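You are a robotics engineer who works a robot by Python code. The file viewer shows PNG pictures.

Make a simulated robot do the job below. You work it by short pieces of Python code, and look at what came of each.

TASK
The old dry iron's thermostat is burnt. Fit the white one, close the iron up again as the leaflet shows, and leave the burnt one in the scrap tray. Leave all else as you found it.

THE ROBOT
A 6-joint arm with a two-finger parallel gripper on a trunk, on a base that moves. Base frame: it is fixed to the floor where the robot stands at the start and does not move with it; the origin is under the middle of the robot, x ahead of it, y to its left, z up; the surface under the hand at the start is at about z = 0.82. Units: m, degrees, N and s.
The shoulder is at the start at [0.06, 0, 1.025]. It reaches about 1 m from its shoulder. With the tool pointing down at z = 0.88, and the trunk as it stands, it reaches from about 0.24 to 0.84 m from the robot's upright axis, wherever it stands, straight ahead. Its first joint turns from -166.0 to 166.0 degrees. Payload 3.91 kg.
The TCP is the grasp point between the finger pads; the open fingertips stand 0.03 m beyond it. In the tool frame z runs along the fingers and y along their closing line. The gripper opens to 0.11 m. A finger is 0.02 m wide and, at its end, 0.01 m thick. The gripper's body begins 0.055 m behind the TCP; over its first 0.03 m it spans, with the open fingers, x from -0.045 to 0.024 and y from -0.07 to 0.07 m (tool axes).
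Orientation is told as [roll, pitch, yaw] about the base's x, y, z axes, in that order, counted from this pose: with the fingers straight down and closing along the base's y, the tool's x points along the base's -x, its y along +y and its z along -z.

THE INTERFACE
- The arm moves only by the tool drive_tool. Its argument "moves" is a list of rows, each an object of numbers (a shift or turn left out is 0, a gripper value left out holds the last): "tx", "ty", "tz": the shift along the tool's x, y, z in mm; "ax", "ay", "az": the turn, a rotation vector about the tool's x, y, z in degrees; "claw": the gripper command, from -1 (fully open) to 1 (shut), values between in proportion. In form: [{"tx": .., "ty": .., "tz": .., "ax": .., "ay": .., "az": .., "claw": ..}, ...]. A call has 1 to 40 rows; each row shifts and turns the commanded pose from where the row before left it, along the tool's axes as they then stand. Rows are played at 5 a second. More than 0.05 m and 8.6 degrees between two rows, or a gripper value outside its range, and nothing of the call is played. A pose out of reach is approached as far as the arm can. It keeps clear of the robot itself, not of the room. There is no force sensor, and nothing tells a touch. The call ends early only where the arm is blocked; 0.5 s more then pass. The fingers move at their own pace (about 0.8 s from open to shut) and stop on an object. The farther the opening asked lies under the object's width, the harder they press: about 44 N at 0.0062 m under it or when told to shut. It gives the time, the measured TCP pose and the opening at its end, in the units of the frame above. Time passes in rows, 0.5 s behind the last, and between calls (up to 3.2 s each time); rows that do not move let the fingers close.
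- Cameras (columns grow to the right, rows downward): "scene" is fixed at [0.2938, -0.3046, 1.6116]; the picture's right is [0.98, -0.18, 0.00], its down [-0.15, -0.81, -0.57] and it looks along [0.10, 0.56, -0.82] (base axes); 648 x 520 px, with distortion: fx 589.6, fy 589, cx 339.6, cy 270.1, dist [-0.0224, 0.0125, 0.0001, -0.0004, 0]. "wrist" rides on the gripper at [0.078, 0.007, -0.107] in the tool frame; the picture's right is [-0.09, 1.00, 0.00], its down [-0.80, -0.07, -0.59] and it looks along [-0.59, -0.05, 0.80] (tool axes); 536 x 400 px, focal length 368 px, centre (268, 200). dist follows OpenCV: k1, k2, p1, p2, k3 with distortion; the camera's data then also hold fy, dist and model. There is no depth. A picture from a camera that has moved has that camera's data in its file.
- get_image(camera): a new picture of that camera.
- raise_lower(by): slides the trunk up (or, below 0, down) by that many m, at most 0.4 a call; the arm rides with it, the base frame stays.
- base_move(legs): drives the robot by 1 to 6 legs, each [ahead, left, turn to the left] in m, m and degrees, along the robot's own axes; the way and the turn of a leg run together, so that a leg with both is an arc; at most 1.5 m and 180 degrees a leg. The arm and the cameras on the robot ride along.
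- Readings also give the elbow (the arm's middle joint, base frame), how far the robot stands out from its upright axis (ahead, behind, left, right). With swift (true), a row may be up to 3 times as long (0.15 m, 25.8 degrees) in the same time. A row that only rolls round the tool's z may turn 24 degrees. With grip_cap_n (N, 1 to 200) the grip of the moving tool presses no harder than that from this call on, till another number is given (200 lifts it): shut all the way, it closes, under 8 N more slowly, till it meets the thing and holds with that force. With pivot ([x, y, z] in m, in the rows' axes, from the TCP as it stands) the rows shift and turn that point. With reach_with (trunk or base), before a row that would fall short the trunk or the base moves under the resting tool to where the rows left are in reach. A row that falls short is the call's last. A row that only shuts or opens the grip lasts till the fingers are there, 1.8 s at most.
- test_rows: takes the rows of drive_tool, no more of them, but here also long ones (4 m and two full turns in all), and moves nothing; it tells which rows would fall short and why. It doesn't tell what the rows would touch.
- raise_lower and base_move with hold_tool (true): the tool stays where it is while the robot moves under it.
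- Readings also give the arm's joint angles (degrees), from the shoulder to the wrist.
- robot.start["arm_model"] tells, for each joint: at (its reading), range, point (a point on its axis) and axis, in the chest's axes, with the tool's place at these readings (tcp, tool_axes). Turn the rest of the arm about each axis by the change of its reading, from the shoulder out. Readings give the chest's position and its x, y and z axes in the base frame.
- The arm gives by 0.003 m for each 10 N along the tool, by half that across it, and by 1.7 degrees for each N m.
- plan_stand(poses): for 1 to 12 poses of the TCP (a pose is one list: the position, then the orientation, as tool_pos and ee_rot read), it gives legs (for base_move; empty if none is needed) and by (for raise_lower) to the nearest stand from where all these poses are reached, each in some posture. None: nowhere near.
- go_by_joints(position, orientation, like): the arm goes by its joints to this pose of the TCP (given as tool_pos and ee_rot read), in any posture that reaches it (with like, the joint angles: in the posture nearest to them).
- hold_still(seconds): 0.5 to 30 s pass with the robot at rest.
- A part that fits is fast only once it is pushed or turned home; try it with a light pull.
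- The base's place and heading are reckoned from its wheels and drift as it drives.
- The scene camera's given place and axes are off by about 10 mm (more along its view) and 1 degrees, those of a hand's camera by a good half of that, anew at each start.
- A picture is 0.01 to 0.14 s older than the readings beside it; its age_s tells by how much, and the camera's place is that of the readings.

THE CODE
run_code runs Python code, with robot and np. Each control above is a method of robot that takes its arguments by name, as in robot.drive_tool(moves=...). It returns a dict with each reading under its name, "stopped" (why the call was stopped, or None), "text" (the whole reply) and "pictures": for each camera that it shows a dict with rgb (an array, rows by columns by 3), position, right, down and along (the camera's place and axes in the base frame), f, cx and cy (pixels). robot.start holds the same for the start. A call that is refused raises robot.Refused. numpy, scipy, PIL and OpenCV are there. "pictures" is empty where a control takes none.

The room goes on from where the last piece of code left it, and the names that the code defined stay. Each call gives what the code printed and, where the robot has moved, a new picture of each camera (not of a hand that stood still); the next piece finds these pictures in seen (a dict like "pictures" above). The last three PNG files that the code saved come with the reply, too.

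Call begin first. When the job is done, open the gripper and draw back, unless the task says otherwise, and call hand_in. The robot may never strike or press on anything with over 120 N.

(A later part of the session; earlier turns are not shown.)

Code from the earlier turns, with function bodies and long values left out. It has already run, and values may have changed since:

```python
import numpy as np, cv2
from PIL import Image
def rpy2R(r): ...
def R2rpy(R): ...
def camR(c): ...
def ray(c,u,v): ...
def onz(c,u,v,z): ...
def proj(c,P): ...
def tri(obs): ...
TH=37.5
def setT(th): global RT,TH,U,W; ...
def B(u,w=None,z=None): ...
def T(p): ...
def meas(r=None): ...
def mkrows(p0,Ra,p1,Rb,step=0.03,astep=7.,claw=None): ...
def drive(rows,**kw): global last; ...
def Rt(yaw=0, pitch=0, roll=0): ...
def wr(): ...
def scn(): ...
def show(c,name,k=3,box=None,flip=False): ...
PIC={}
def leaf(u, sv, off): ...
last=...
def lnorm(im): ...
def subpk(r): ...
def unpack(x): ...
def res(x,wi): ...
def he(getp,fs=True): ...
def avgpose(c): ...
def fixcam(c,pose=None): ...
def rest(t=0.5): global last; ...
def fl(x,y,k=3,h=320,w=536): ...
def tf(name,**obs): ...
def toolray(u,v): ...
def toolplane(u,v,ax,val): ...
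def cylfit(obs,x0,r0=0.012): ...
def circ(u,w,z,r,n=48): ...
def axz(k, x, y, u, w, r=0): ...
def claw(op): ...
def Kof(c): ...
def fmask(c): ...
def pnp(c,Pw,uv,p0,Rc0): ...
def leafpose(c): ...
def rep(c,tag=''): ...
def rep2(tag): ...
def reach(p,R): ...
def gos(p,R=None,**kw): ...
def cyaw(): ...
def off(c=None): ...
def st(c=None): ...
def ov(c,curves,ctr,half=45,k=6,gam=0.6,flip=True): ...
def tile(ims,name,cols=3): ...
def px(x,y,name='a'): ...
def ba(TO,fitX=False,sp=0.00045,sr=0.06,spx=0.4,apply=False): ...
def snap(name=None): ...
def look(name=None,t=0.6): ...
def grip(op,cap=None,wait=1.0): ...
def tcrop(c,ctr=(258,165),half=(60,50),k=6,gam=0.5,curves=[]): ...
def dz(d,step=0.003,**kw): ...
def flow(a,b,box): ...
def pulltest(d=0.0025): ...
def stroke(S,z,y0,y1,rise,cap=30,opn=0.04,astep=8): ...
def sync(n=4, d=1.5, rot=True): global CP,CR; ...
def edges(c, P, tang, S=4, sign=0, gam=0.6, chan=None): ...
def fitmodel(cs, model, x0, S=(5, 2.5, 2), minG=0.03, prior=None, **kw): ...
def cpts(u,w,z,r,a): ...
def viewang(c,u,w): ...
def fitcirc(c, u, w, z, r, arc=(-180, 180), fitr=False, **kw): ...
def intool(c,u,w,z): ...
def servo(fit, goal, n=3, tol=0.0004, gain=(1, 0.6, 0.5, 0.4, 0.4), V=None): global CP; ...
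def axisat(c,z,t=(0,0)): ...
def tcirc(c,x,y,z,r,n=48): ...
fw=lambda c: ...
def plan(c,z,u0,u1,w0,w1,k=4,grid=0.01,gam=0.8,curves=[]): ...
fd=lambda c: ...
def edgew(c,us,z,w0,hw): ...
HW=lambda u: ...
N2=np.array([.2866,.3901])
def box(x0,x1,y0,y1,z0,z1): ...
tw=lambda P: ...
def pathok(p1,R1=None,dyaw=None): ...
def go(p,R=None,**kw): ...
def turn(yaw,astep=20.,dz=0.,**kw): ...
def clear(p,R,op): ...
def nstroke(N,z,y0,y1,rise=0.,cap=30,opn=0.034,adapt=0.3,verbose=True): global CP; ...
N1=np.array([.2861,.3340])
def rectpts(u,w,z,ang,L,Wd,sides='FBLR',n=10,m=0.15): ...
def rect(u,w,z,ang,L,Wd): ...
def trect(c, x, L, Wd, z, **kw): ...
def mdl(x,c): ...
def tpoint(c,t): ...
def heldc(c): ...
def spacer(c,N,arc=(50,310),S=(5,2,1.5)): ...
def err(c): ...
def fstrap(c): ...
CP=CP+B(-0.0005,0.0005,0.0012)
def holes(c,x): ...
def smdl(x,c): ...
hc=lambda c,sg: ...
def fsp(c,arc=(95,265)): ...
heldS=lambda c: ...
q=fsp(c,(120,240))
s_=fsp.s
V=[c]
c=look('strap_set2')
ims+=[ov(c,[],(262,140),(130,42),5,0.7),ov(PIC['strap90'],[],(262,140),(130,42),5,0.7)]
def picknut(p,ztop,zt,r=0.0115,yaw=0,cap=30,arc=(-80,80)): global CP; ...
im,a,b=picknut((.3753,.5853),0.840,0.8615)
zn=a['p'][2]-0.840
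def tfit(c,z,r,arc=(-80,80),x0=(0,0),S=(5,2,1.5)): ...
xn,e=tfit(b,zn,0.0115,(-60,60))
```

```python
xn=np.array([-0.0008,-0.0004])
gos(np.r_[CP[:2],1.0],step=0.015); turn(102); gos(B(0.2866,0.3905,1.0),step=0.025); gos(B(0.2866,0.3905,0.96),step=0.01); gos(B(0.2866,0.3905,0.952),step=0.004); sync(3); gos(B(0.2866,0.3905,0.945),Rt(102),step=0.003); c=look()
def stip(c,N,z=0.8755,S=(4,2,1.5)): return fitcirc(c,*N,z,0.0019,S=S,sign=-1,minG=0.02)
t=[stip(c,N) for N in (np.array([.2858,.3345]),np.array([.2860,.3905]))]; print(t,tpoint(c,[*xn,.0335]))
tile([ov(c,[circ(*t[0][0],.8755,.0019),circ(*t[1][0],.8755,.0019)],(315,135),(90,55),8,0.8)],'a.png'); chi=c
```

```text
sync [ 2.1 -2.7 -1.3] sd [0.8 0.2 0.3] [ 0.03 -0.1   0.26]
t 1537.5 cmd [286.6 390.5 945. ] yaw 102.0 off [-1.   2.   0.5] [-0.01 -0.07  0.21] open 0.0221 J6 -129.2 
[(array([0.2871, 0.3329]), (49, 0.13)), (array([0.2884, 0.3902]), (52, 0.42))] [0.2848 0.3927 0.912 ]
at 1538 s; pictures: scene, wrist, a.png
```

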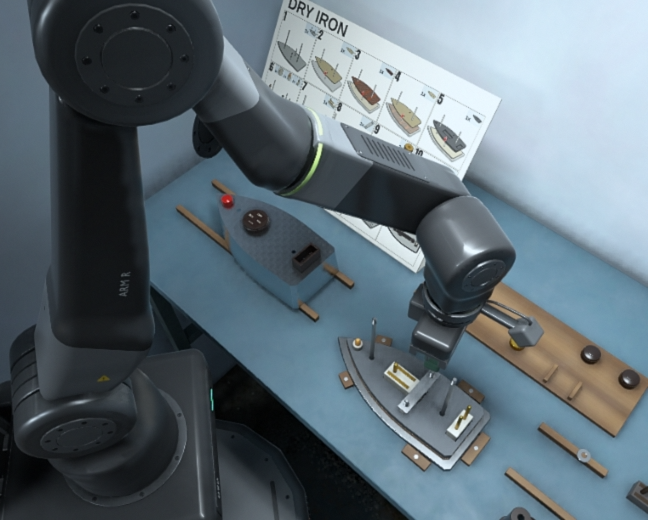

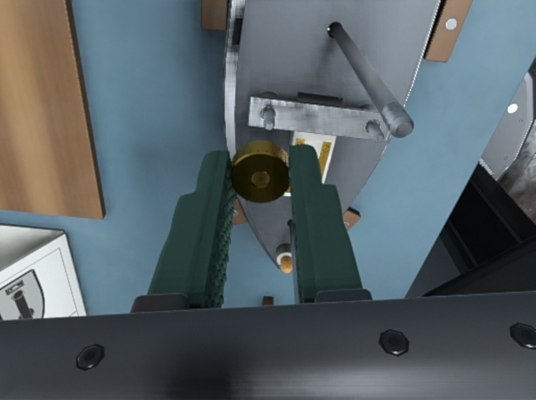

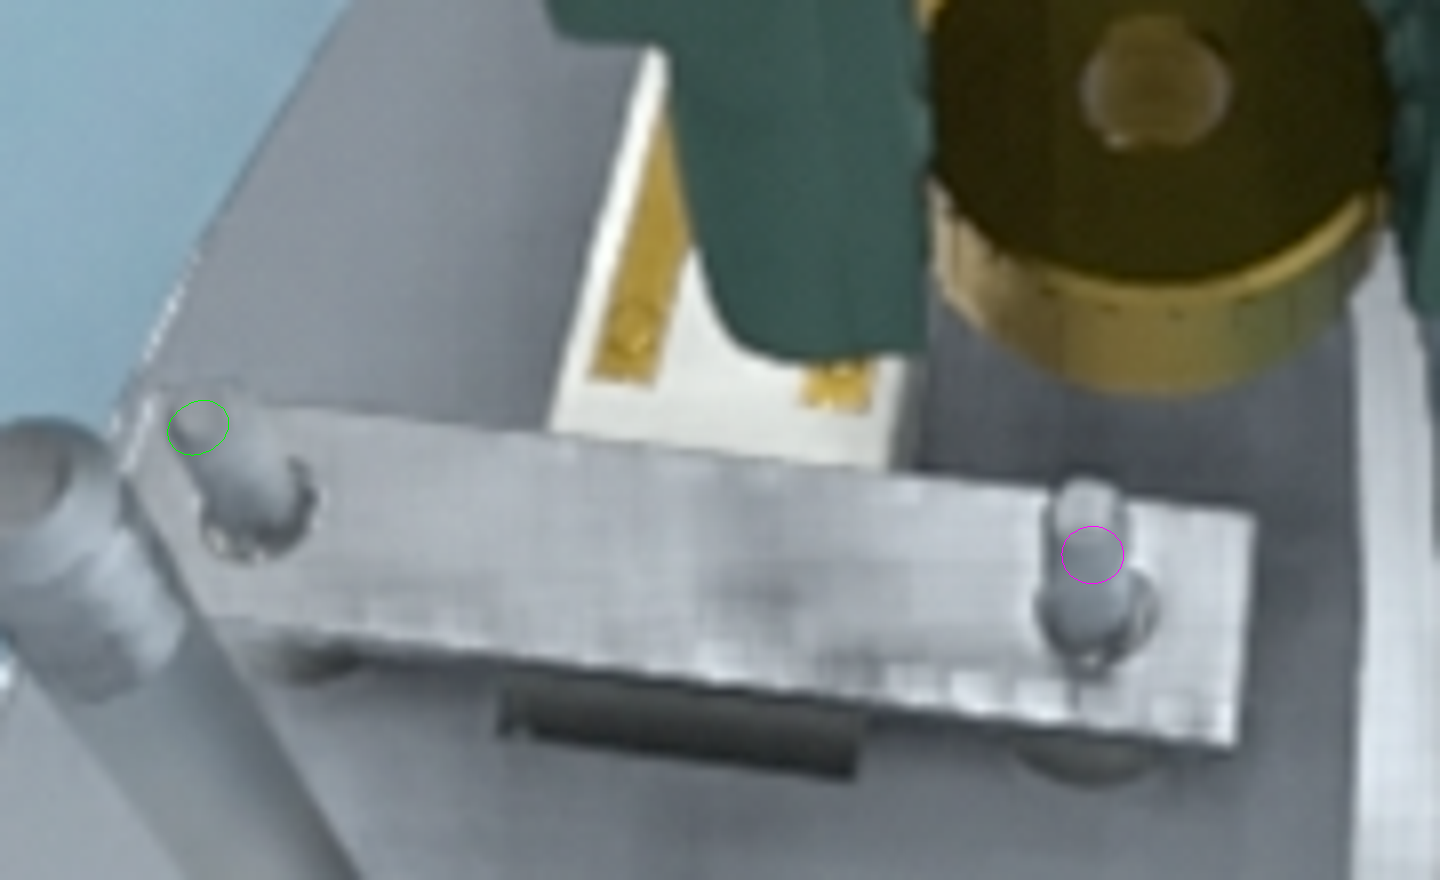

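```python
c_,u_,v_=px(1087,505); S2=T(onz(c_,u_,v_,.8755))[:2]; c_,u_,v_=px(205,410); S1=T(onz(c_,u_,v_,.8755))[:2]; print(S1,S2)
S2=(S2+np.array([.2860,.3903]))/2
def place(target,t,zs_,gain=0.6,tol=0.0005,step=0.002,tries=3):
    # come down through the heights zs_, steering the tool point t over target by the readings
    c=look()
    for z in zs_:
        e=target-tpoint(c,t)[:2]; gos(CP+B(*(gain*e),0)+[0,0,z-CP[2]],step=step); c=look(); print('   e',np.round((target-tpoint(c,t)[:2])*1000,2))
    for i in range(tries):
        e=target-tpoint(c,t)[:2]
        if np.abs(e).max()<tol: break
        dz(0.001); gos(CP+B(*(gain*e),-0.001)); c=look(); print('   e',np.round((target-tpoint(c,t)[:2])*1000,2))
    return c
c=place(S2,[*xn,.034],[0.925,0.9125],step=0.003); V=[c]
gos(np.r_[CP[:2],0.9065],step=0.0015); c=look(); V.append(c); print((S2-tpoint(c,[*xn,.034])[:2])*1000,flow(V[0],c,(236,150,286,200)))
tile([tcrop(x,ctr=(260,160),half=(48,55),k=5,gam=0.7) for x in V],'a.png',3)
```

```text
[0.2859 0.333 ] [0.2852 0.3895]
t 1538.1 cmd [286.6 390.5 945. ] yaw 102.0 off [-1.   2.   0.6] [-0.01 -0.07  0.21] open 0.0221 J6 -129.2 
t 1540.4 cmd [287.1 388.8 925. ] yaw 102.0 off [-0.3  1.6  1.2] [-0.   -0.1   0.27] open 0.0221 J6 -129.5 
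   e [-0.4 -0.7]
t 1542.3 cmd [286.8 388.4 912.5] yaw 102.0 off [-1.6  1.2  1.4] [ 0.05 -0.08  0.27] open 0.0221 J6 -129.4 
   e [1.17 0.03]
t 1544.5 cmd [287.5 388.4 912.5] yaw 102.0 off [ 0.3  1.9 -0.5] [-0.02 -0.09  0.21] open 0.0221 J6 -129.6 
   e [-1.39 -0.67]
t 1546.2 cmd [286.7 388.  912.5] yaw 102.0 off [-1.   1.7  0.4] [ 0.01 -0.1   0.25] open 0.0221 J6 -129.4 
   e [ 0.68 -0.06]
t 1548.0 cmd [287.1 388.  912.5] yaw 102.0 off [-0.6  1.8  0.7] [ 0.01 -0.1   0.25] open 0.0221 J6 -129.4 
   e [-0.07 -0.06]
t 1549.8 cmd [287.1 388.  906.5] yaw 102.0 off [-1.9  1.7 -0. ] [-0.11 -0.12  0.17] open 0.0221 J6 -129.2 
[1.2211 0.0272] [0.16 0.05 0.93]
at 1550 s; pictures: scene, wrist, a.png
```

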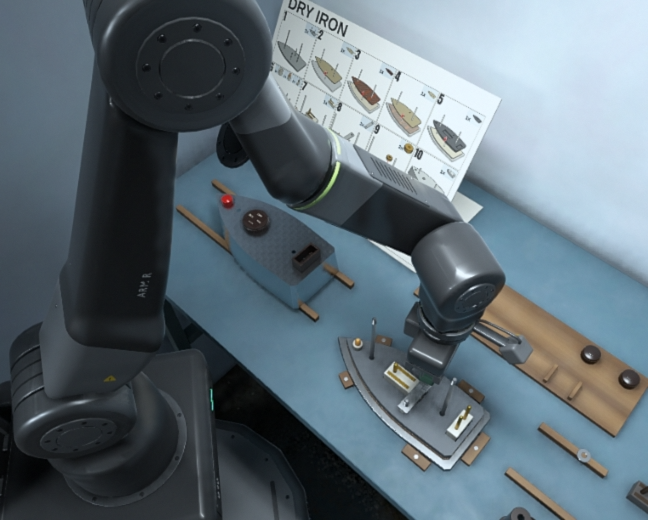

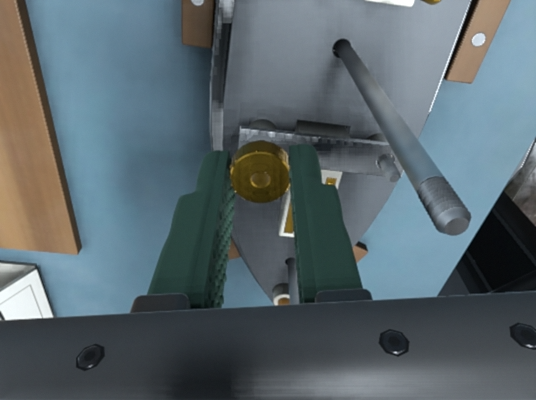

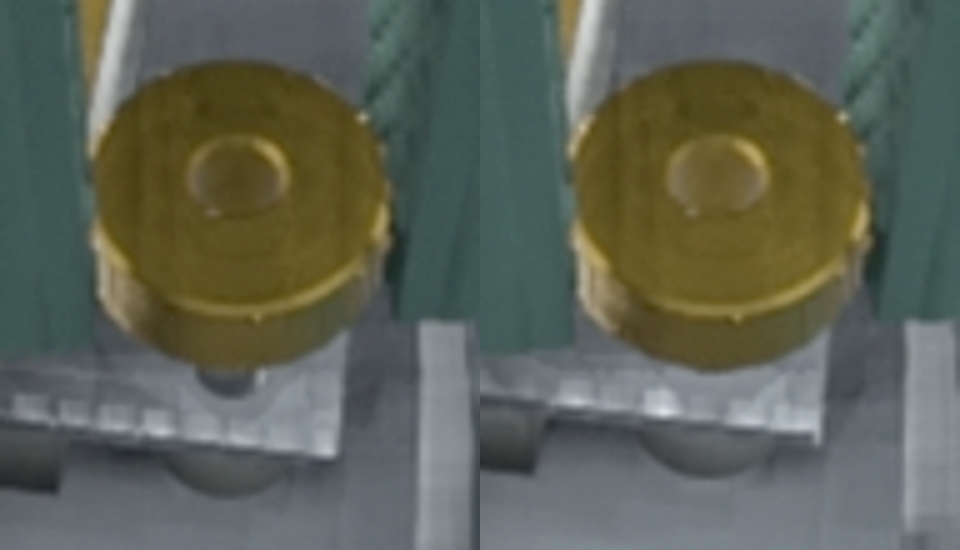

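```python
CP=CP+B(-0.0008,0.0017,0.0003); V=[]
gos(B(.2866,.3897,0.902),step=0.0015); c=look(); V.append(c); assert off(c)[0][2]<2
gos(np.r_[CP[:2],0.899],step=0.0015); c=look(); V.append(c)
turn(8,astep=8); c=look(); V.append(c); TOT2=94
tile([tcrop(x,ctr=(260,160),half=(48,55),k=5,gam=0.7) for x in V],'a.png',3)
```

```text
t 1551.4 cmd [286.6 389.7 902. ] yaw 102.0 off [-0.7 -0.7 -0.2] [ 0.03 -0.06  0.28] open 0.0221 J6 -129.5 
t 1553.1 cmd [286.6 389.7 899. ] yaw 102.0 off [-0.3 -0.8  0. ] [-0.05  0.05 -0.06] open 0.0221 J6 -129.3 
t 1556.5 cmd [286.6 389.7 899. ] yaw 8.0 off [-0.5  0.6 -0.4] [0.12 0.01 0.06] open 0.0221 J6 -35.4
at 1556 s; pictures: scene, wrist, a.png
```

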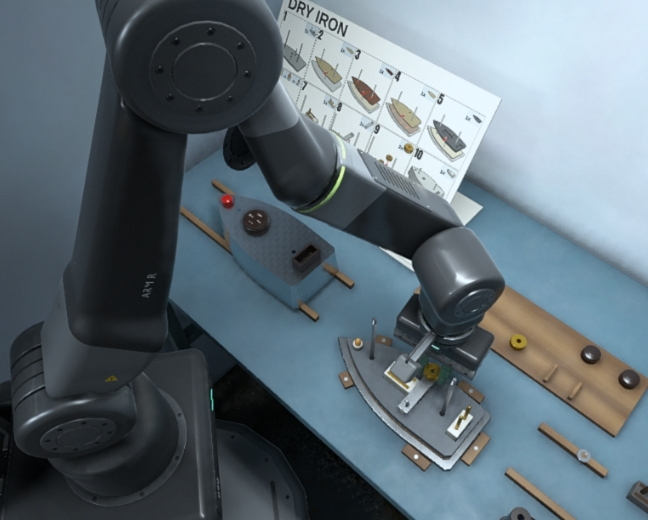

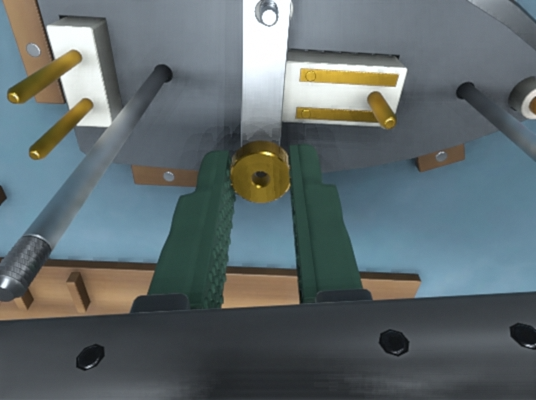

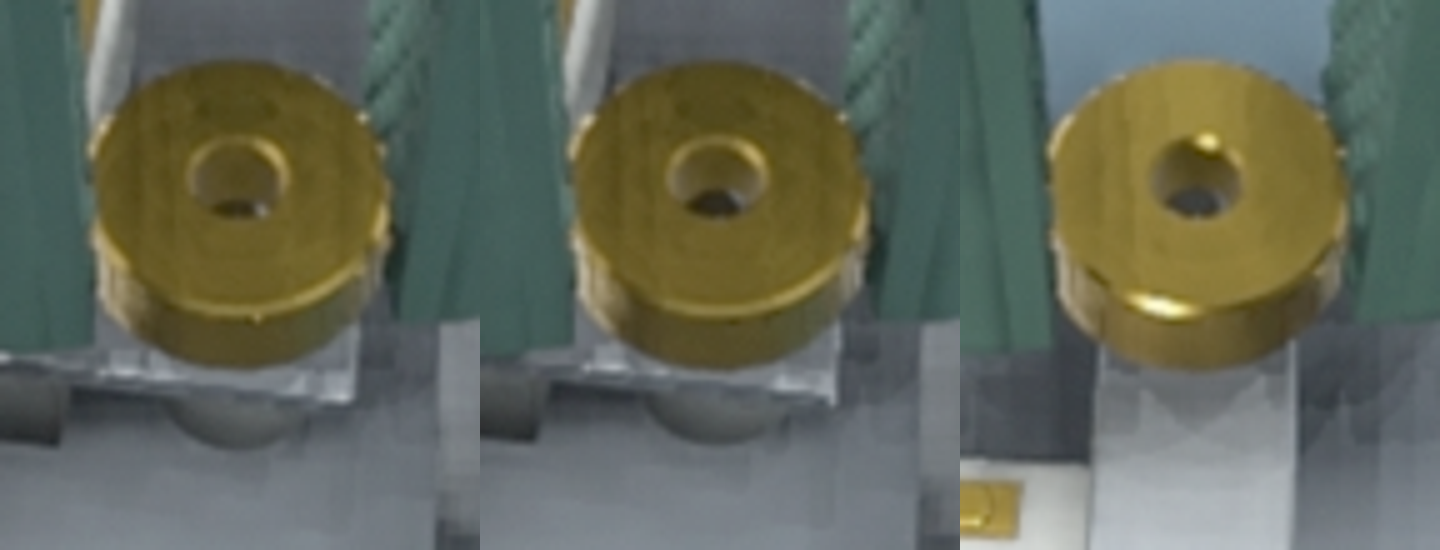

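```python
N2=np.array([.2862,.3897]); ims=[]
for k in range(8):
    a,b=nstroke(N2,0.897+max(0,1450-TOT2)/360*0.0007,104,8,rise=-0.001,cap=20); TOT2+=96
    ims+=[tcrop(a,ctr=(260,165),half=(48,45),k=4,gam=0.7)]
print(TOT2); tile(ims,'a.png',4)
```

```text
free [ 1.   0.1 -0.9] grip 0.0224 [287.2 390.  898.5] end [286.5 389.9 899. ] off [-0.   0.2  0.6] -0.21 0.0223
  free [ 0.3 -0.4  0.1] grip 0.0226 [286.7 389.3 899.1] end [286.4 391.1 898.8] off [0.1 1.5 0.4] -0.36 0.0219
  free [-1.2  0.6 -0.7] grip 0.0223 [286.9 389.9 899.3] end [285.5 390.7 898.2] off [-0.3  0.8  0.1] -0.27 0.0225
  free [-0.9  0.5 -0.3] grip 0.0228 [285.8 390.3 898.1] end [286.6 390.9 897.9] off [ 0.7  1.  -0.1] -0.24 0.0228
  free [ 0.8  0.3 -0.3] grip 0.0226 [286.2 389.2 898.2] end [286.1 390.5 897.9] off [-0.3  0.7  0.1] -0.22 0.0226
  free [ 0.2 -0.9  0.1] grip 0.0224 [286.8 388.9 899.1] end [286.5 390.9 898.2] off [0.2 1.5 0.4] -0.32 0.0224
  free [ 0.5  1.8 -1.4] grip 0.0223 [285.6 390.1 896.4] end [286.2 390.5 896.4] off [-0.2  0.2 -0.7] 0.01 0.0223
  free [-0.6 -0.9 -0.3] grip 0.0226 [285.3 389.  898.2] end [286.4 389.7 897.3] off [0.4 0.3 0. ] -0.15 0.0224
862
at 1633 s; pictures: scene, wrist, a.png
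```

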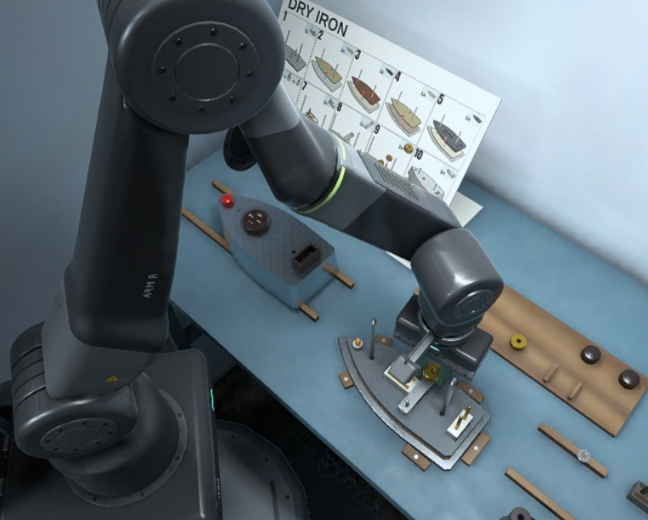

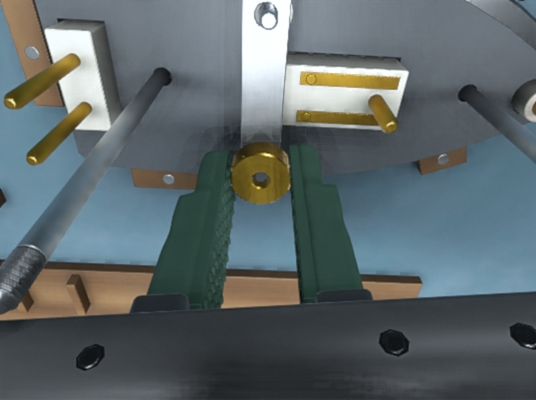

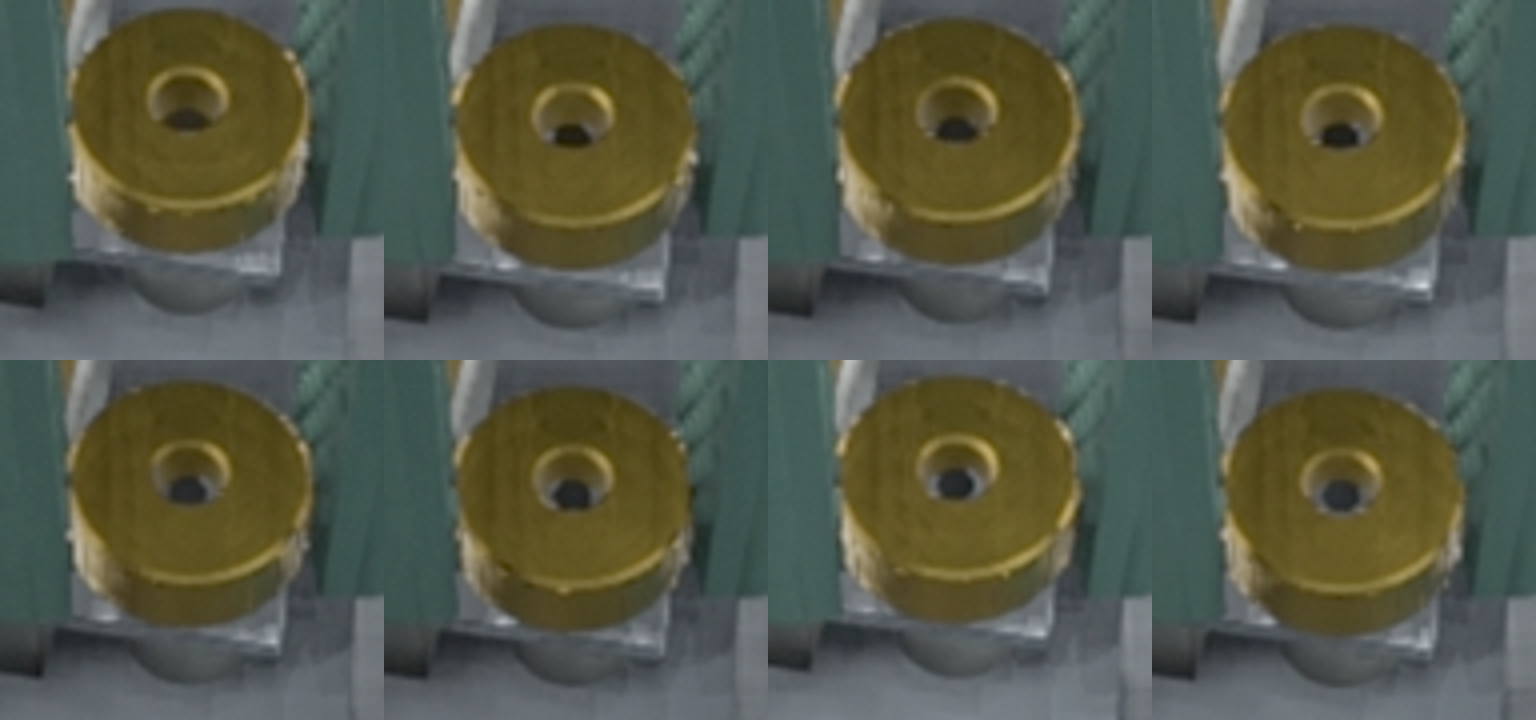

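```python
print(T(CP),cyaw(),last['opening'], last.keys())
```

```text
[0.286  0.3894 0.8972] 8.000000000000014 0.0224 dict_keys(['stopped', 'text', 'time', 'tool_pos', 'ee_rot', 'opening', 'joint angles', 'elbow', 'trunk travel left (down, up)', 'robot x, y, heading', 'stands out', 'chest position', 'chest axes', 'pictures'])
at 1633 s; pictures: none, as the robot has not moved
```

```python
ims=[]
for i in range(4):
    a,b=nstroke(N2,0.897+max(0,1450-TOT2)/360*0.0007,104,8,rise=-0.001,cap=20); TOT2+=96
    ims.append(tcrop(b,(258,165),(60,50),4))
print(TOT2); tile(ims,'a.png',2)
```

```text
free [-1.  -0.9 -0.6] grip 0.0224 [285.2 389.  897.7] end [285.7 389.7 896.7] off [-0.2  0.3 -0.3] -0.2 0.0223
  free [0.3 0.8 0.2] grip 0.0226 [286.6 389.4 897.4] end [286.  389.9 897.4] off [-0.2 -0.   0.4] -0.27 0.0225
  free [ 1.9 -0.4  1. ] grip 0.0229 [286.8 389.3 896.9] end [286.2 389.3 896.4] off [-0.6 -0.2 -0.6] -0.06 0.0229
  free [-0.1 -0.5 -1.4] grip 0.0227 [285.9 389.2 896.5] end [286.  390.9 897.1] off [-0.2  1.3  0.9] 0.32 0.0227
1246
at 1672 s; pictures: scene, wrist, a.png
```

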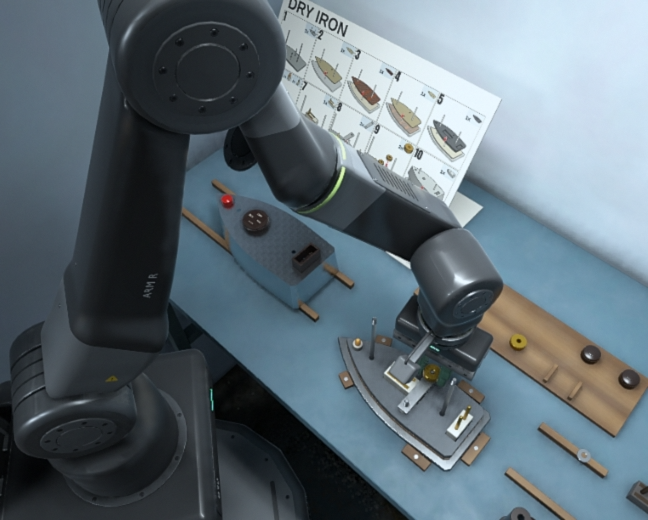

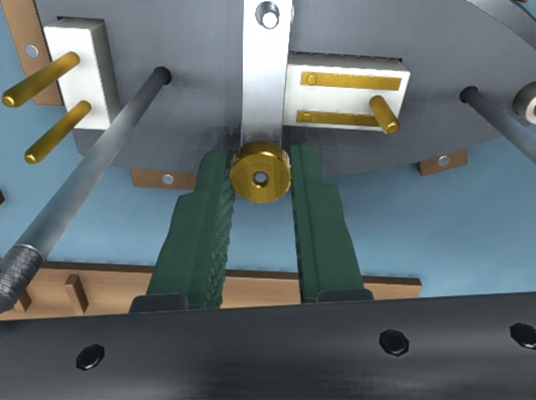

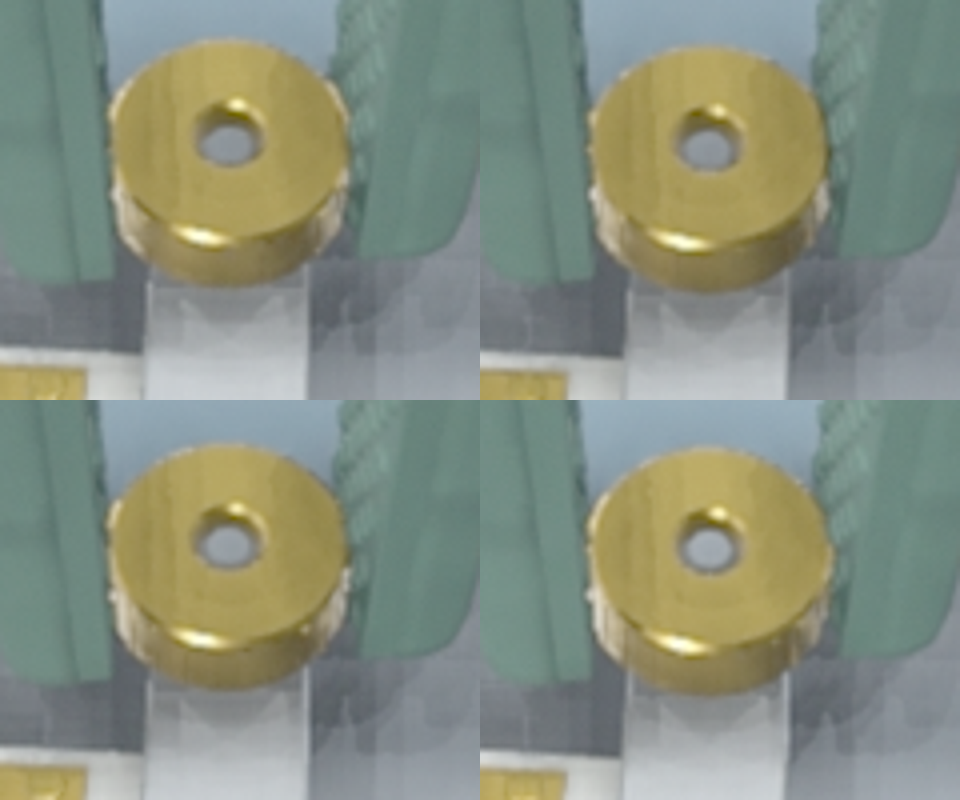

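```python
def enh(c,ctr=(260,175),half=(40,40),k=5):
    x0,y0=ctr[0]-half[0],ctr[1]-half[1]
    A=c['rgb'][y0:y0+2*half[1],x0:x0+2*half[0]].astype(float)
    g=A.mean(2); m=cv2.GaussianBlur(g,(0,0),5); e=np.clip(128+(g-m)*7,0,255).astype(np.uint8)
    return Image.fromarray(e).convert('RGB').resize((2*half[0]*k,2*half[1]*k),Image.BICUBIC).rotate(180)
ims=[];AB=[]
for i in range(3):
    a,b=nstroke(N2,0.897+max(0,1450-TOT2)/360*0.0007,104,8,rise=-0.0005,cap=20); TOT2+=96; AB.append((a,b))
    ims+=[enh(a,k=4),enh(b,k=4),tcrop(b,(260,175),(40,40),4)]
print(TOT2); tile(ims,'a.png',3)
```

```text
free [ 0.6 -1.  -0.9] grip 0.0224 [286.1 389.6 896.5] end [286.  389.9 896.2] off [-0.4  0.5 -0.5] -0.09 0.0222
  free [ 1.1 -0.2 -1.8] grip 0.0221 [286.9 390.  896.5] end [286.1 390.5 895.5] off [-0.5  0.9 -0.7] -0.04 0.0222
  free [0.4 0.1 0.1] grip 0.0225 [286.8 389.7 896.4] end [286.6 390.8 896.9] off [0.2 1.1 0.4] -0.23 0.0225
1534
at 1699 s; pictures: scene, wrist, a.png
```

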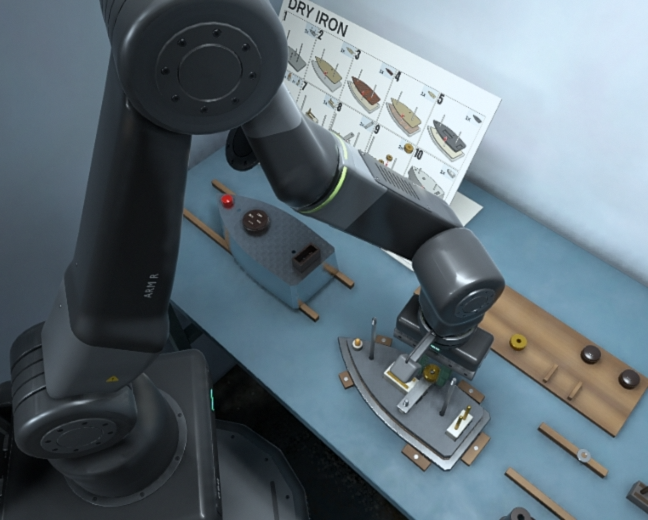

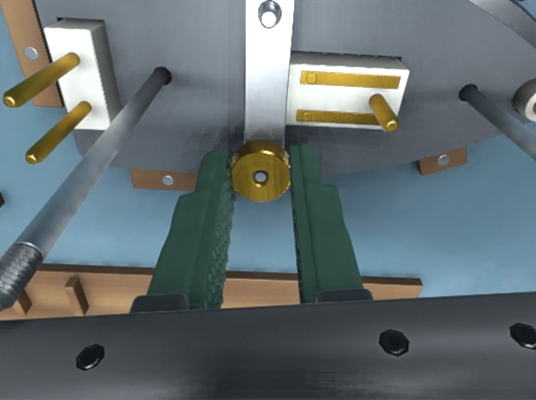

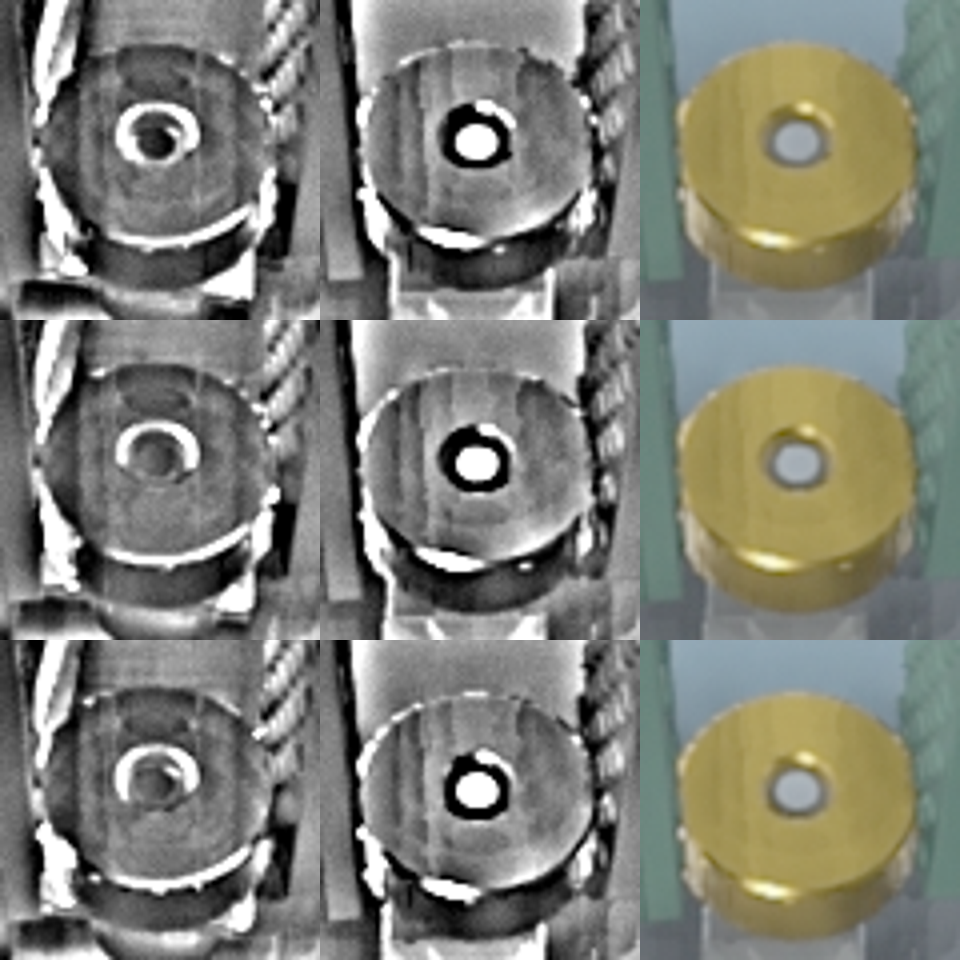

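```python
for k,c in PIC.items():
    try: print(k,np.round(T(c['p'])*1000,1),round((R2rpy(c['R'])[2]-TH+180)%360-180),c['open'],end=' | ')
    except Exception as e: print(k,'-',end=' | ')
print(last['text'])
```

```text
leaf0 - | leaf1 - | leaf2 - | leafb0 - | leafb1 - | leafb2 - | sv0 - | sv1 - | sv2 - | i0 [ 195.   368.2 1010.8] 0 0.1101 | i1 [ 325.2  368.7 1008.6] 0 0.1101 | i2 [328.3 299.6 990.4] 1 0.1101 | i3 [296.8 303.9 976.8] 1 0.1101 | i4 [ 369.   368.  1008.5] 91 0.1101 | i5 [ 248.7  366.3 1008.6] 91 0.1101 | f50 [ 100.6  428.9 1032.2] 30 0.0501 | f25 [ 101.1  430.2 1031.5] 30 0.0293 | f8 [ 101.   428.4 1031.9] 30 0.0083 | f0 [ 101.1  428.6 1030.8] 30 0.0 | th0 [284.3 529.2 941.5] 0 0.1099 | th45 [309.3 539.5 939.9] 45 0.1099 | th90 [320.3 566.8 939.9] 90 0.1099 | th135 [309.6 589.5 940.1] 135 0.1099 | th-45 [261.2 540.2 943. ] -45 0.1099 | th-90 [250.9 565.  938.1] -90 0.1099 | th-135 [258.7 591.3 940.1] -135 0.1099 | th-180 [284.5 600.3 939.4] -180 0.1099 | cf-90 [196.2 362.2 993.5] -90 0.0545 | cf0 [195.8 360.9 995.3] 0 0.0545 | cf90 [195.7 361.5 996.4] 90 0.0545 | cr90 [331.3 363.8 997.2] 90 0.0545 | cr0 [329.6 361.7 997. ] 0 0.0545 | cr-90 [328.9 362.5 994.7] -90 0.0545 | capR_up [ 329.7  359.6 1019.3] -1 0.0244 | capR_up2 [ 329.9  380.1 1019.5] -1 0.0244 | capR_held [ 329.9  380.1 1019.5] -1 0.0244 | capR_board [496.5 586.5 899.9] 0 0.0446 | capF_up [ 201.4  362.8 1020.1] 0 0.0247 | capF_board [433.7 585.3 898.7] 0 0.0419 | wR0 [329.6 360.9 998.4] 0 0.0419 | wR90 [328.4 360.8 999.7] 90 0.0419 | wRs [324.3 331.  968.8] 0 0.0419 | wFs [207.9 316.  982.6] 0 0.0417 | wF0 [ 202.1  361.6 1001. ] 0 0.0417 | wF-90 [ 202.4  360.8 1001.1] -90 0.0417 | pin2_w [240.9 585.2 898. ] 0 0.0263 | rail_a [500.6 445.  900. ] 90 0.0263 | rail_w [499.6 445.3 890.8] 90 0.0283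 | h_above [263.8 362.3 978.8] 90 0.0505 | h_open [264.3 361.1 951.5] 90 0.0505 | h_grip [264.9 361.6 950.7] 90 0.0228 | h_48 [264.1 362.  999.5] 90 0.0228 | h_up [ 264.2  362.6 1044.1] 90 0.0228 | h_down [539.9 304.6 886.4] 90 0.0228 | h_rel [539.9 305.5 883.4] 90 0.0496 | h_parked [538.  305.8 943.8] 90 0.0496 | cv90 [ 329.8  362.  1049.2] 90 0.1099 | cv0 [ 271.7  340.1 1029.9] 0 0.1099 | cv-90 [ 209.5  361.1 1048. ] -90 0.1099 | cv180 [ 270.5  391.3 1027.4] -180 0.1099 | dial0 [243.7 362.7 932. ] 90 0.056 | dial1 [244.9 362.4 918.8] 90 0.0411 | dial2 [244.8 362.2 922.2] 90 0.0411 | cov0 [279.7 362.8 925.7] 90 0.1101 | cov1 [279.1 361.8 897.9] 90 0.1024 | cov2 [279.1 362.3 903.4] 90 0.1024 | cov_z935 [279.6 362.7 934.7] 90 0.1024 | cov_z968 [279.  361.6 968.2] 90 0.1024 | cov_z980 [279.7 361.  981. ] 90 0.1024 | cov_z1000 [ 280.2  361.4 1000.5] 90 0.1024 | cov_top [ 279.4  360.5 1056.3] 90 0.1024 | cov_down [-40.7 403.1 901. ] 90 0.1024 | cov_rel [-40.3 403.7 900.4] 90 0.1101 | cov_parked1 [-38.6 403.3 940.5] 90 0.1101 | cov_parked2 [ -40.3  403.8 1029.8] 90 0.1101 | in90 [ 310.2  363.7 1001. ] 90 0.06 | in0 [ 280.7  340.5 1001.4] 0 0.06 | in-90 [ 250.3  363.5 1001.7] -90 0.06 | in180 [ 279.5  386.6 1001.3] -180 0.06 | n2a [287.2 390.4 914.1] 56 0.0342 | n2b [287.2 390.6 915.2] 8 0.0342 | n2c [287.8 389.9 914.7] 104 0.0342 | n2_up1 [287.  391.  913.7] 105 0.0219 | n2_up2 [286.1 389.8 933.7] 105 0.0219 | n2_board [375.1 584.9 887.7] 0 0.036 | n1a [285.9 334.4 914.3] 90 0.0341 | n1b [285.8 335.  915.6] 136 0.0341 | n1_up1 [286.3 333.9 917.2] 137 0.0226 | n1_up2 [285.8 334.2 936.7] 137 0.0226 | n1_board [345.3 528.2 891.4] 0 0.0364 | ribs [415.9 529.  899.8] 0 0.0855 | strap0 [285.8 343.5 999.5] 0 0.0855 | strap90 [287.2 362.4 914.8] 90 0.0855 | strap_grip [285.1 362.6 887.9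] 90 0.0758 | strap_6 [285.6 362.1 893.6] 90 0.0758 | strap_18 [286.5 361.9 904.2] 90 0.0758 | strap_30 [285.1 361.6 919.4] 90 0.0758 | strap_ribs [425.5 519.6 872.4] 0 0.0758 | strap_parked [426.4 520.  893.5] 0 0.0868 | bt0 [ 265.6  342.3 1000.4] 0 0.0359 | bt90h [266.6 361.4 999.2] 90 0.0359 | bt90 [263.3 362.5 919.3] 90 0.0359 | bt_open [264.3 362.  882.7] 90 0.0359 | bt_grip [263.7 362.1 882.1] 90 0.0234 | bt_3 [265.2 362.  885.2] 90 0.0234 | bt_11 [265.7 361.7 892.8] 90 0.0234 | bt_31 [265.2 361.9 913.3] 90 0.0234 | bt_parked [600.6 450.2 900.6] 90 0.0403 | pk90 [264.5 360.6 930. ] 90 0.0403 | pk0 [263.9 347.  996.2] 0 0.0403 | white_above [280.3 559.4 905.3] 107 0.0363 | wt_grip [278.9 559.7 868.2] 107 0.023 | wt_up [279.3 558.8 898.3] 108 0.023 | wt90 [261.5 361.8 920.8] 90 0.0362 | wt0 [264.2 345.8 997.7] 0 0.0362 | strap_g2 [425.4 519.7 864.5] 0 0.0758 | strap_up2 [423.6 519.5 889.3] 0 0.0758 | strap_set [287.  362.4 884.8] 90 0.0864 | strap_set2 [286.2 362.6 913.4] 90 0.0864 | time: 1699.2
tool_pos: [0.4842, 0.0062, 0.8965]
ee_rot: [0.0, 0.3, 44.7]
opening: 0.0225
joint angles: [-9.9, 36.1, 0.0, 101.6, -0.4, 42.5, -34.7]
elbow: [0.27, 0.0343, 1.4014]
trunk travel left (down, up): [-0.44, 0.1]
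robot x, y, heading: [-0.0002, -0.0034, -0.0]
stands out: [0.541, 0.28, 0.28, 0.28]
chest position: [0.001, -0.0001, 1.0236]
chest axes: [[1.0, 0.0, -0.0013], [0.0, 1.0, 0.0002], [0.0013, -0.0002, 1.0]]
at 1699 s; pictures: none, as the robot has not moved
```

```python
for i in range(2):
    a,b=nstroke(N2,0.897,104,8,rise=-0.0003,cap=30); TOT2+=96; AB.append((a,b))
grip(0.034,30,0.6); gos(B(*T(PIC['n2b']['p'])),Rt(8),step=0.004); c=look('n2_done')
o=PIC['n2b']
f0=fitcirc(o,*N2,0.8755,0.0115,arc=(-80,80),S=(5,2,1.5))[0]; f1=fitcirc(c,*N2,0.8755,0.0115,arc=(-80,80),S=(5,2,1.5))[0]; print(f0,f1)
tile([ov(o,[],B(*N2,0.872),(45,45),7,0.7),ov(c,[],B(*N2,0.872),(45,45),7,0.7)],'a.png',2)
```

```text
free [-0.1  0.2 -0.7] grip 0.0222 [285.6 389.9 896.6] end [286.3 391.6 898.1] off [0.1 1.8 1.6] -0.22 0.0225
  free [-0.7  1.2  1.4] grip 0.0225 [285.6 389.8 899.3] end [286.1 390.6 898.1] off [0.1 0.5 1. ] 0.1 0.0227
t 1721.2 cmd [287.2 390.6 915.2] yaw 8.0 off [-0.9  0.2  0.8] [0.22 0.11 0.04] open 0.0334 J6 -35.4 
[0.2873 0.3899] [0.2869 0.3902]
at 1721 s; pictures: scene, wrist, a.png
```

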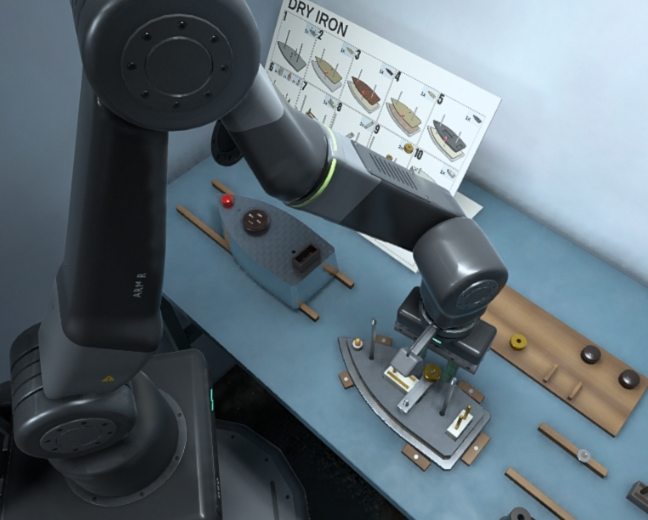

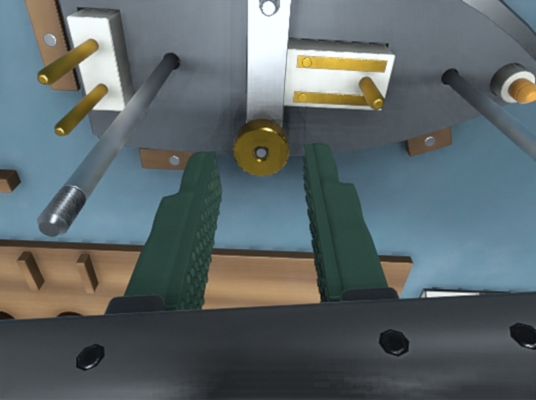

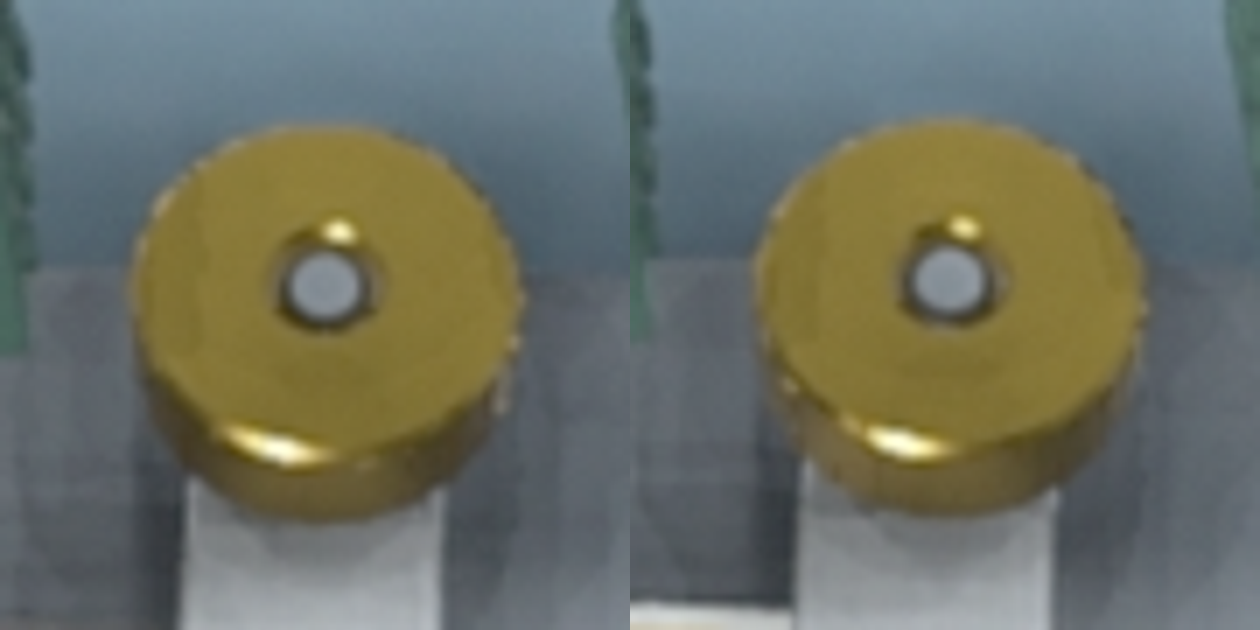

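```python
def tipoff(c,N,ztop=0.8755):
    x=fitcirc(c,*N,ztop,0.0115,arc=(-80,80),S=(5,2,1.5))[0]
    q=proj(c,B(*x,ztop))[0]; g=c['rgb'].astype(float)
    x0,y0=int(round(q[0]))-9,int(round(q[1]))-9; P=g[y0:y0+19,x0:x0+19]
    w=np.clip(P[...,2]-0.55*P[...,2].max(),0,None); yy,xx=np.mgrid[:19,:19]
    cx,cy=(w*xx).sum()/w.sum()+x0,(w*yy).sum()/w.sum()+y0
    t=T(onz(c,cx,cy,ztop))[:2]-x
    a=viewang(c,*x); return np.round(1000*np.array([t@[np.cos(a),np.sin(a)],t@[-np.sin(a),np.cos(a)]]),2)
print([tuple(tipoff(b,N2)) for a,b in AB]); print(tipoff(PIC['n2b'],N2),tipoff(PIC['n2_done'],N2))
gos(B(*N2,0.897),step=0.004); turn(72,astep=16); c=look(); print(grip(0,30,0.8)); c=look()
for y in (56,40,24,8):
    r=turn(y,astep=8); print(y,np.round(off()[0],1),np.round(off()[1],2),end=' / '); c=look()
TOT2+=64; print(tipoff(c,N2))
```

```text
[(np.float64(-0.24), np.float64(0.23)), (np.float64(-0.11), np.float64(0.25)), (np.float64(0.18), np.float64(0.21)), (np.float64(-0.02), np.float64(0.31)), (np.float64(0.17), np.float64(0.2))]
[0.46 0.02] [0.1  0.05]
t 1724.4 cmd [286.2 389.7 897. ] yaw 72.0 off [-1.  0.  2.] [ 0.14 -0.05  0.02] open 0.0334 J6 -99.2 
0.0223
t 1726.8 cmd [286.2 389.7 897. ] yaw 72.0 off [-0.3  0.2  1.5] [0.05 0.01 0.06] open 0.0223 J6 -99.2 
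56 [-0.3  1.4  1.9] [-0.06 -0.08  0.25] / t 1728.2 cmd [286.2 389.7 897. ] yaw 56.0 off [-0.2  0.4  2.1] [-0.01  0.    0.3 ] open 0.022 J6 -83.4 
40 [-0.   1.6  2. ] [-0.14  0.01  0.05] / t 1729.9 cmd [286.2 389.7 897. ] yaw 40.0 off [-0.1  0.6  1.6] [-0.17  0.01  0.03] open 0.0223 J6 -67.2 
24 [0.3 1.3 1.9] [-0.22  0.01  0.35] / t 1731.5 cmd [286.2 389.7 897. ] yaw 24.0 off [0.9 1.1 1.6] [-0.16  0.    0.34] open 0.0218 J6 -51.4 
8 [0.3 1.  1.7] [-0.06 -0.31  0.45] / t 1732.9 cmd [286.2 389.7 897. ] yaw 8.0 off [-0.3  0.3  1.9] [-0.06 -0.18  0.14] open 0.0225 J6 -35.0 
[0.11 0.2 ]
at 1733 s; pictures: scene, wrist
```

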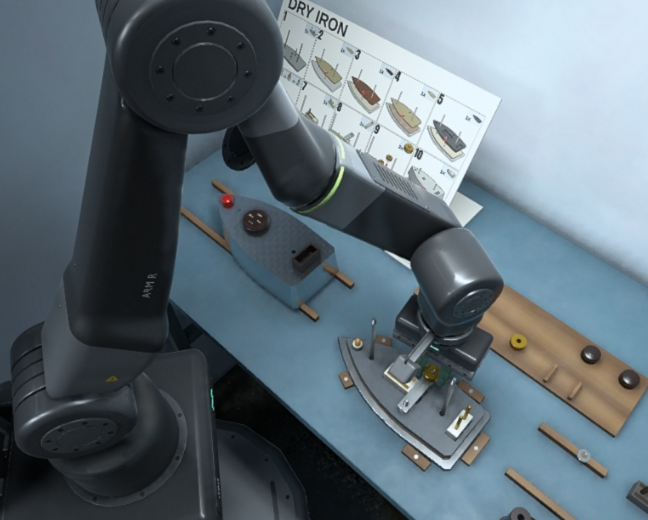

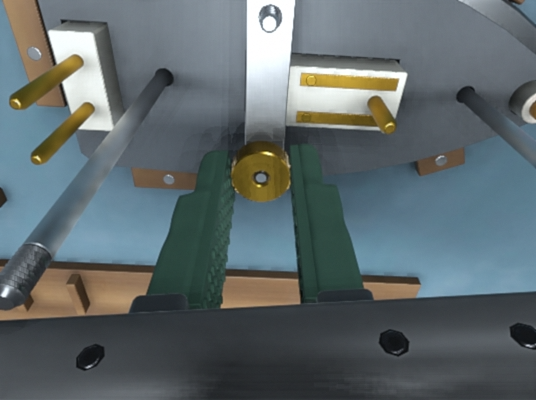

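```python
def tipshift(o,c,N,ztop=0.8755,k=8):
    # shift of the stud tip against the nut's outline between two pictures from about the same pose (px)
    def patch(c):
        x=fitcirc(c,*N,ztop,0.0115,arc=(-80,80),S=(5,2,1.5))[0]; q=proj(c,B(*x,ztop))[0]
        M=np.array([[1/k,0,q[0]-36],[0,1/k,q[1]-36]])
        return cv2.warpAffine(c['rgb'].astype(np.float32),M,(72*k,72*k),flags=cv2.INTER_CUBIC|cv2.WARP_INVERSE_MAP)
    A,Bp=patch(o),patch(c); out=[]
    for P in (A,Bp):
        yel=(P[...,0]+P[...,1])/2-P[...,2]
        yy,xx=np.mgrid[:72*k,:72*k]/k-36
        # far edge of the nut along the centre column, and the tip's centroid
        col=yel[:,30*k:42*k].mean(1); mid=(col[48*k:52*k].mean()+col[66*k:70*k].mean())/2
        i=np.argmax(col[50*k:]<mid)+50*k
        w=np.clip(P[...,2]-110,0,None)*(np.hypot(xx,yy)<7)
        out.append((i/k-36,(w*yy).sum()/w.sum(),(w*xx).sum()/w.sum()))
    out=np.array(out); return np.round(out,2),np.round(out[:,0]-out[:,1],2),A,Bp
o,d,A,Bp=tipshift(PIC['n2b'],PIC['n2_done'],N2); print(o,d)
for a,b in AB: print(tipshift(b,c,N2)[1],end=' ')
tile([Image.fromarray(np.clip(A,0,255).astype(np.uint8)),Image.fromarray(np.clip(Bp,0,255).astype(np.uint8)),ov(c,[],(270,36),(36,36),8,0.9,flip=False),ov(AB[0][1],[],(270,36),(36,36),8,0.9,flip=False)],'a.png',2)
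```

```text
[[22.5  -0.08  0.13]
 [22.5   0.13 -0.12]] [22.58 22.37]
[24.43 23.43] [24.19 23.43] [23.95 23.43] [24.08 23.43] [23.81 23.43]
at 1733 s; pictures: a.png
```

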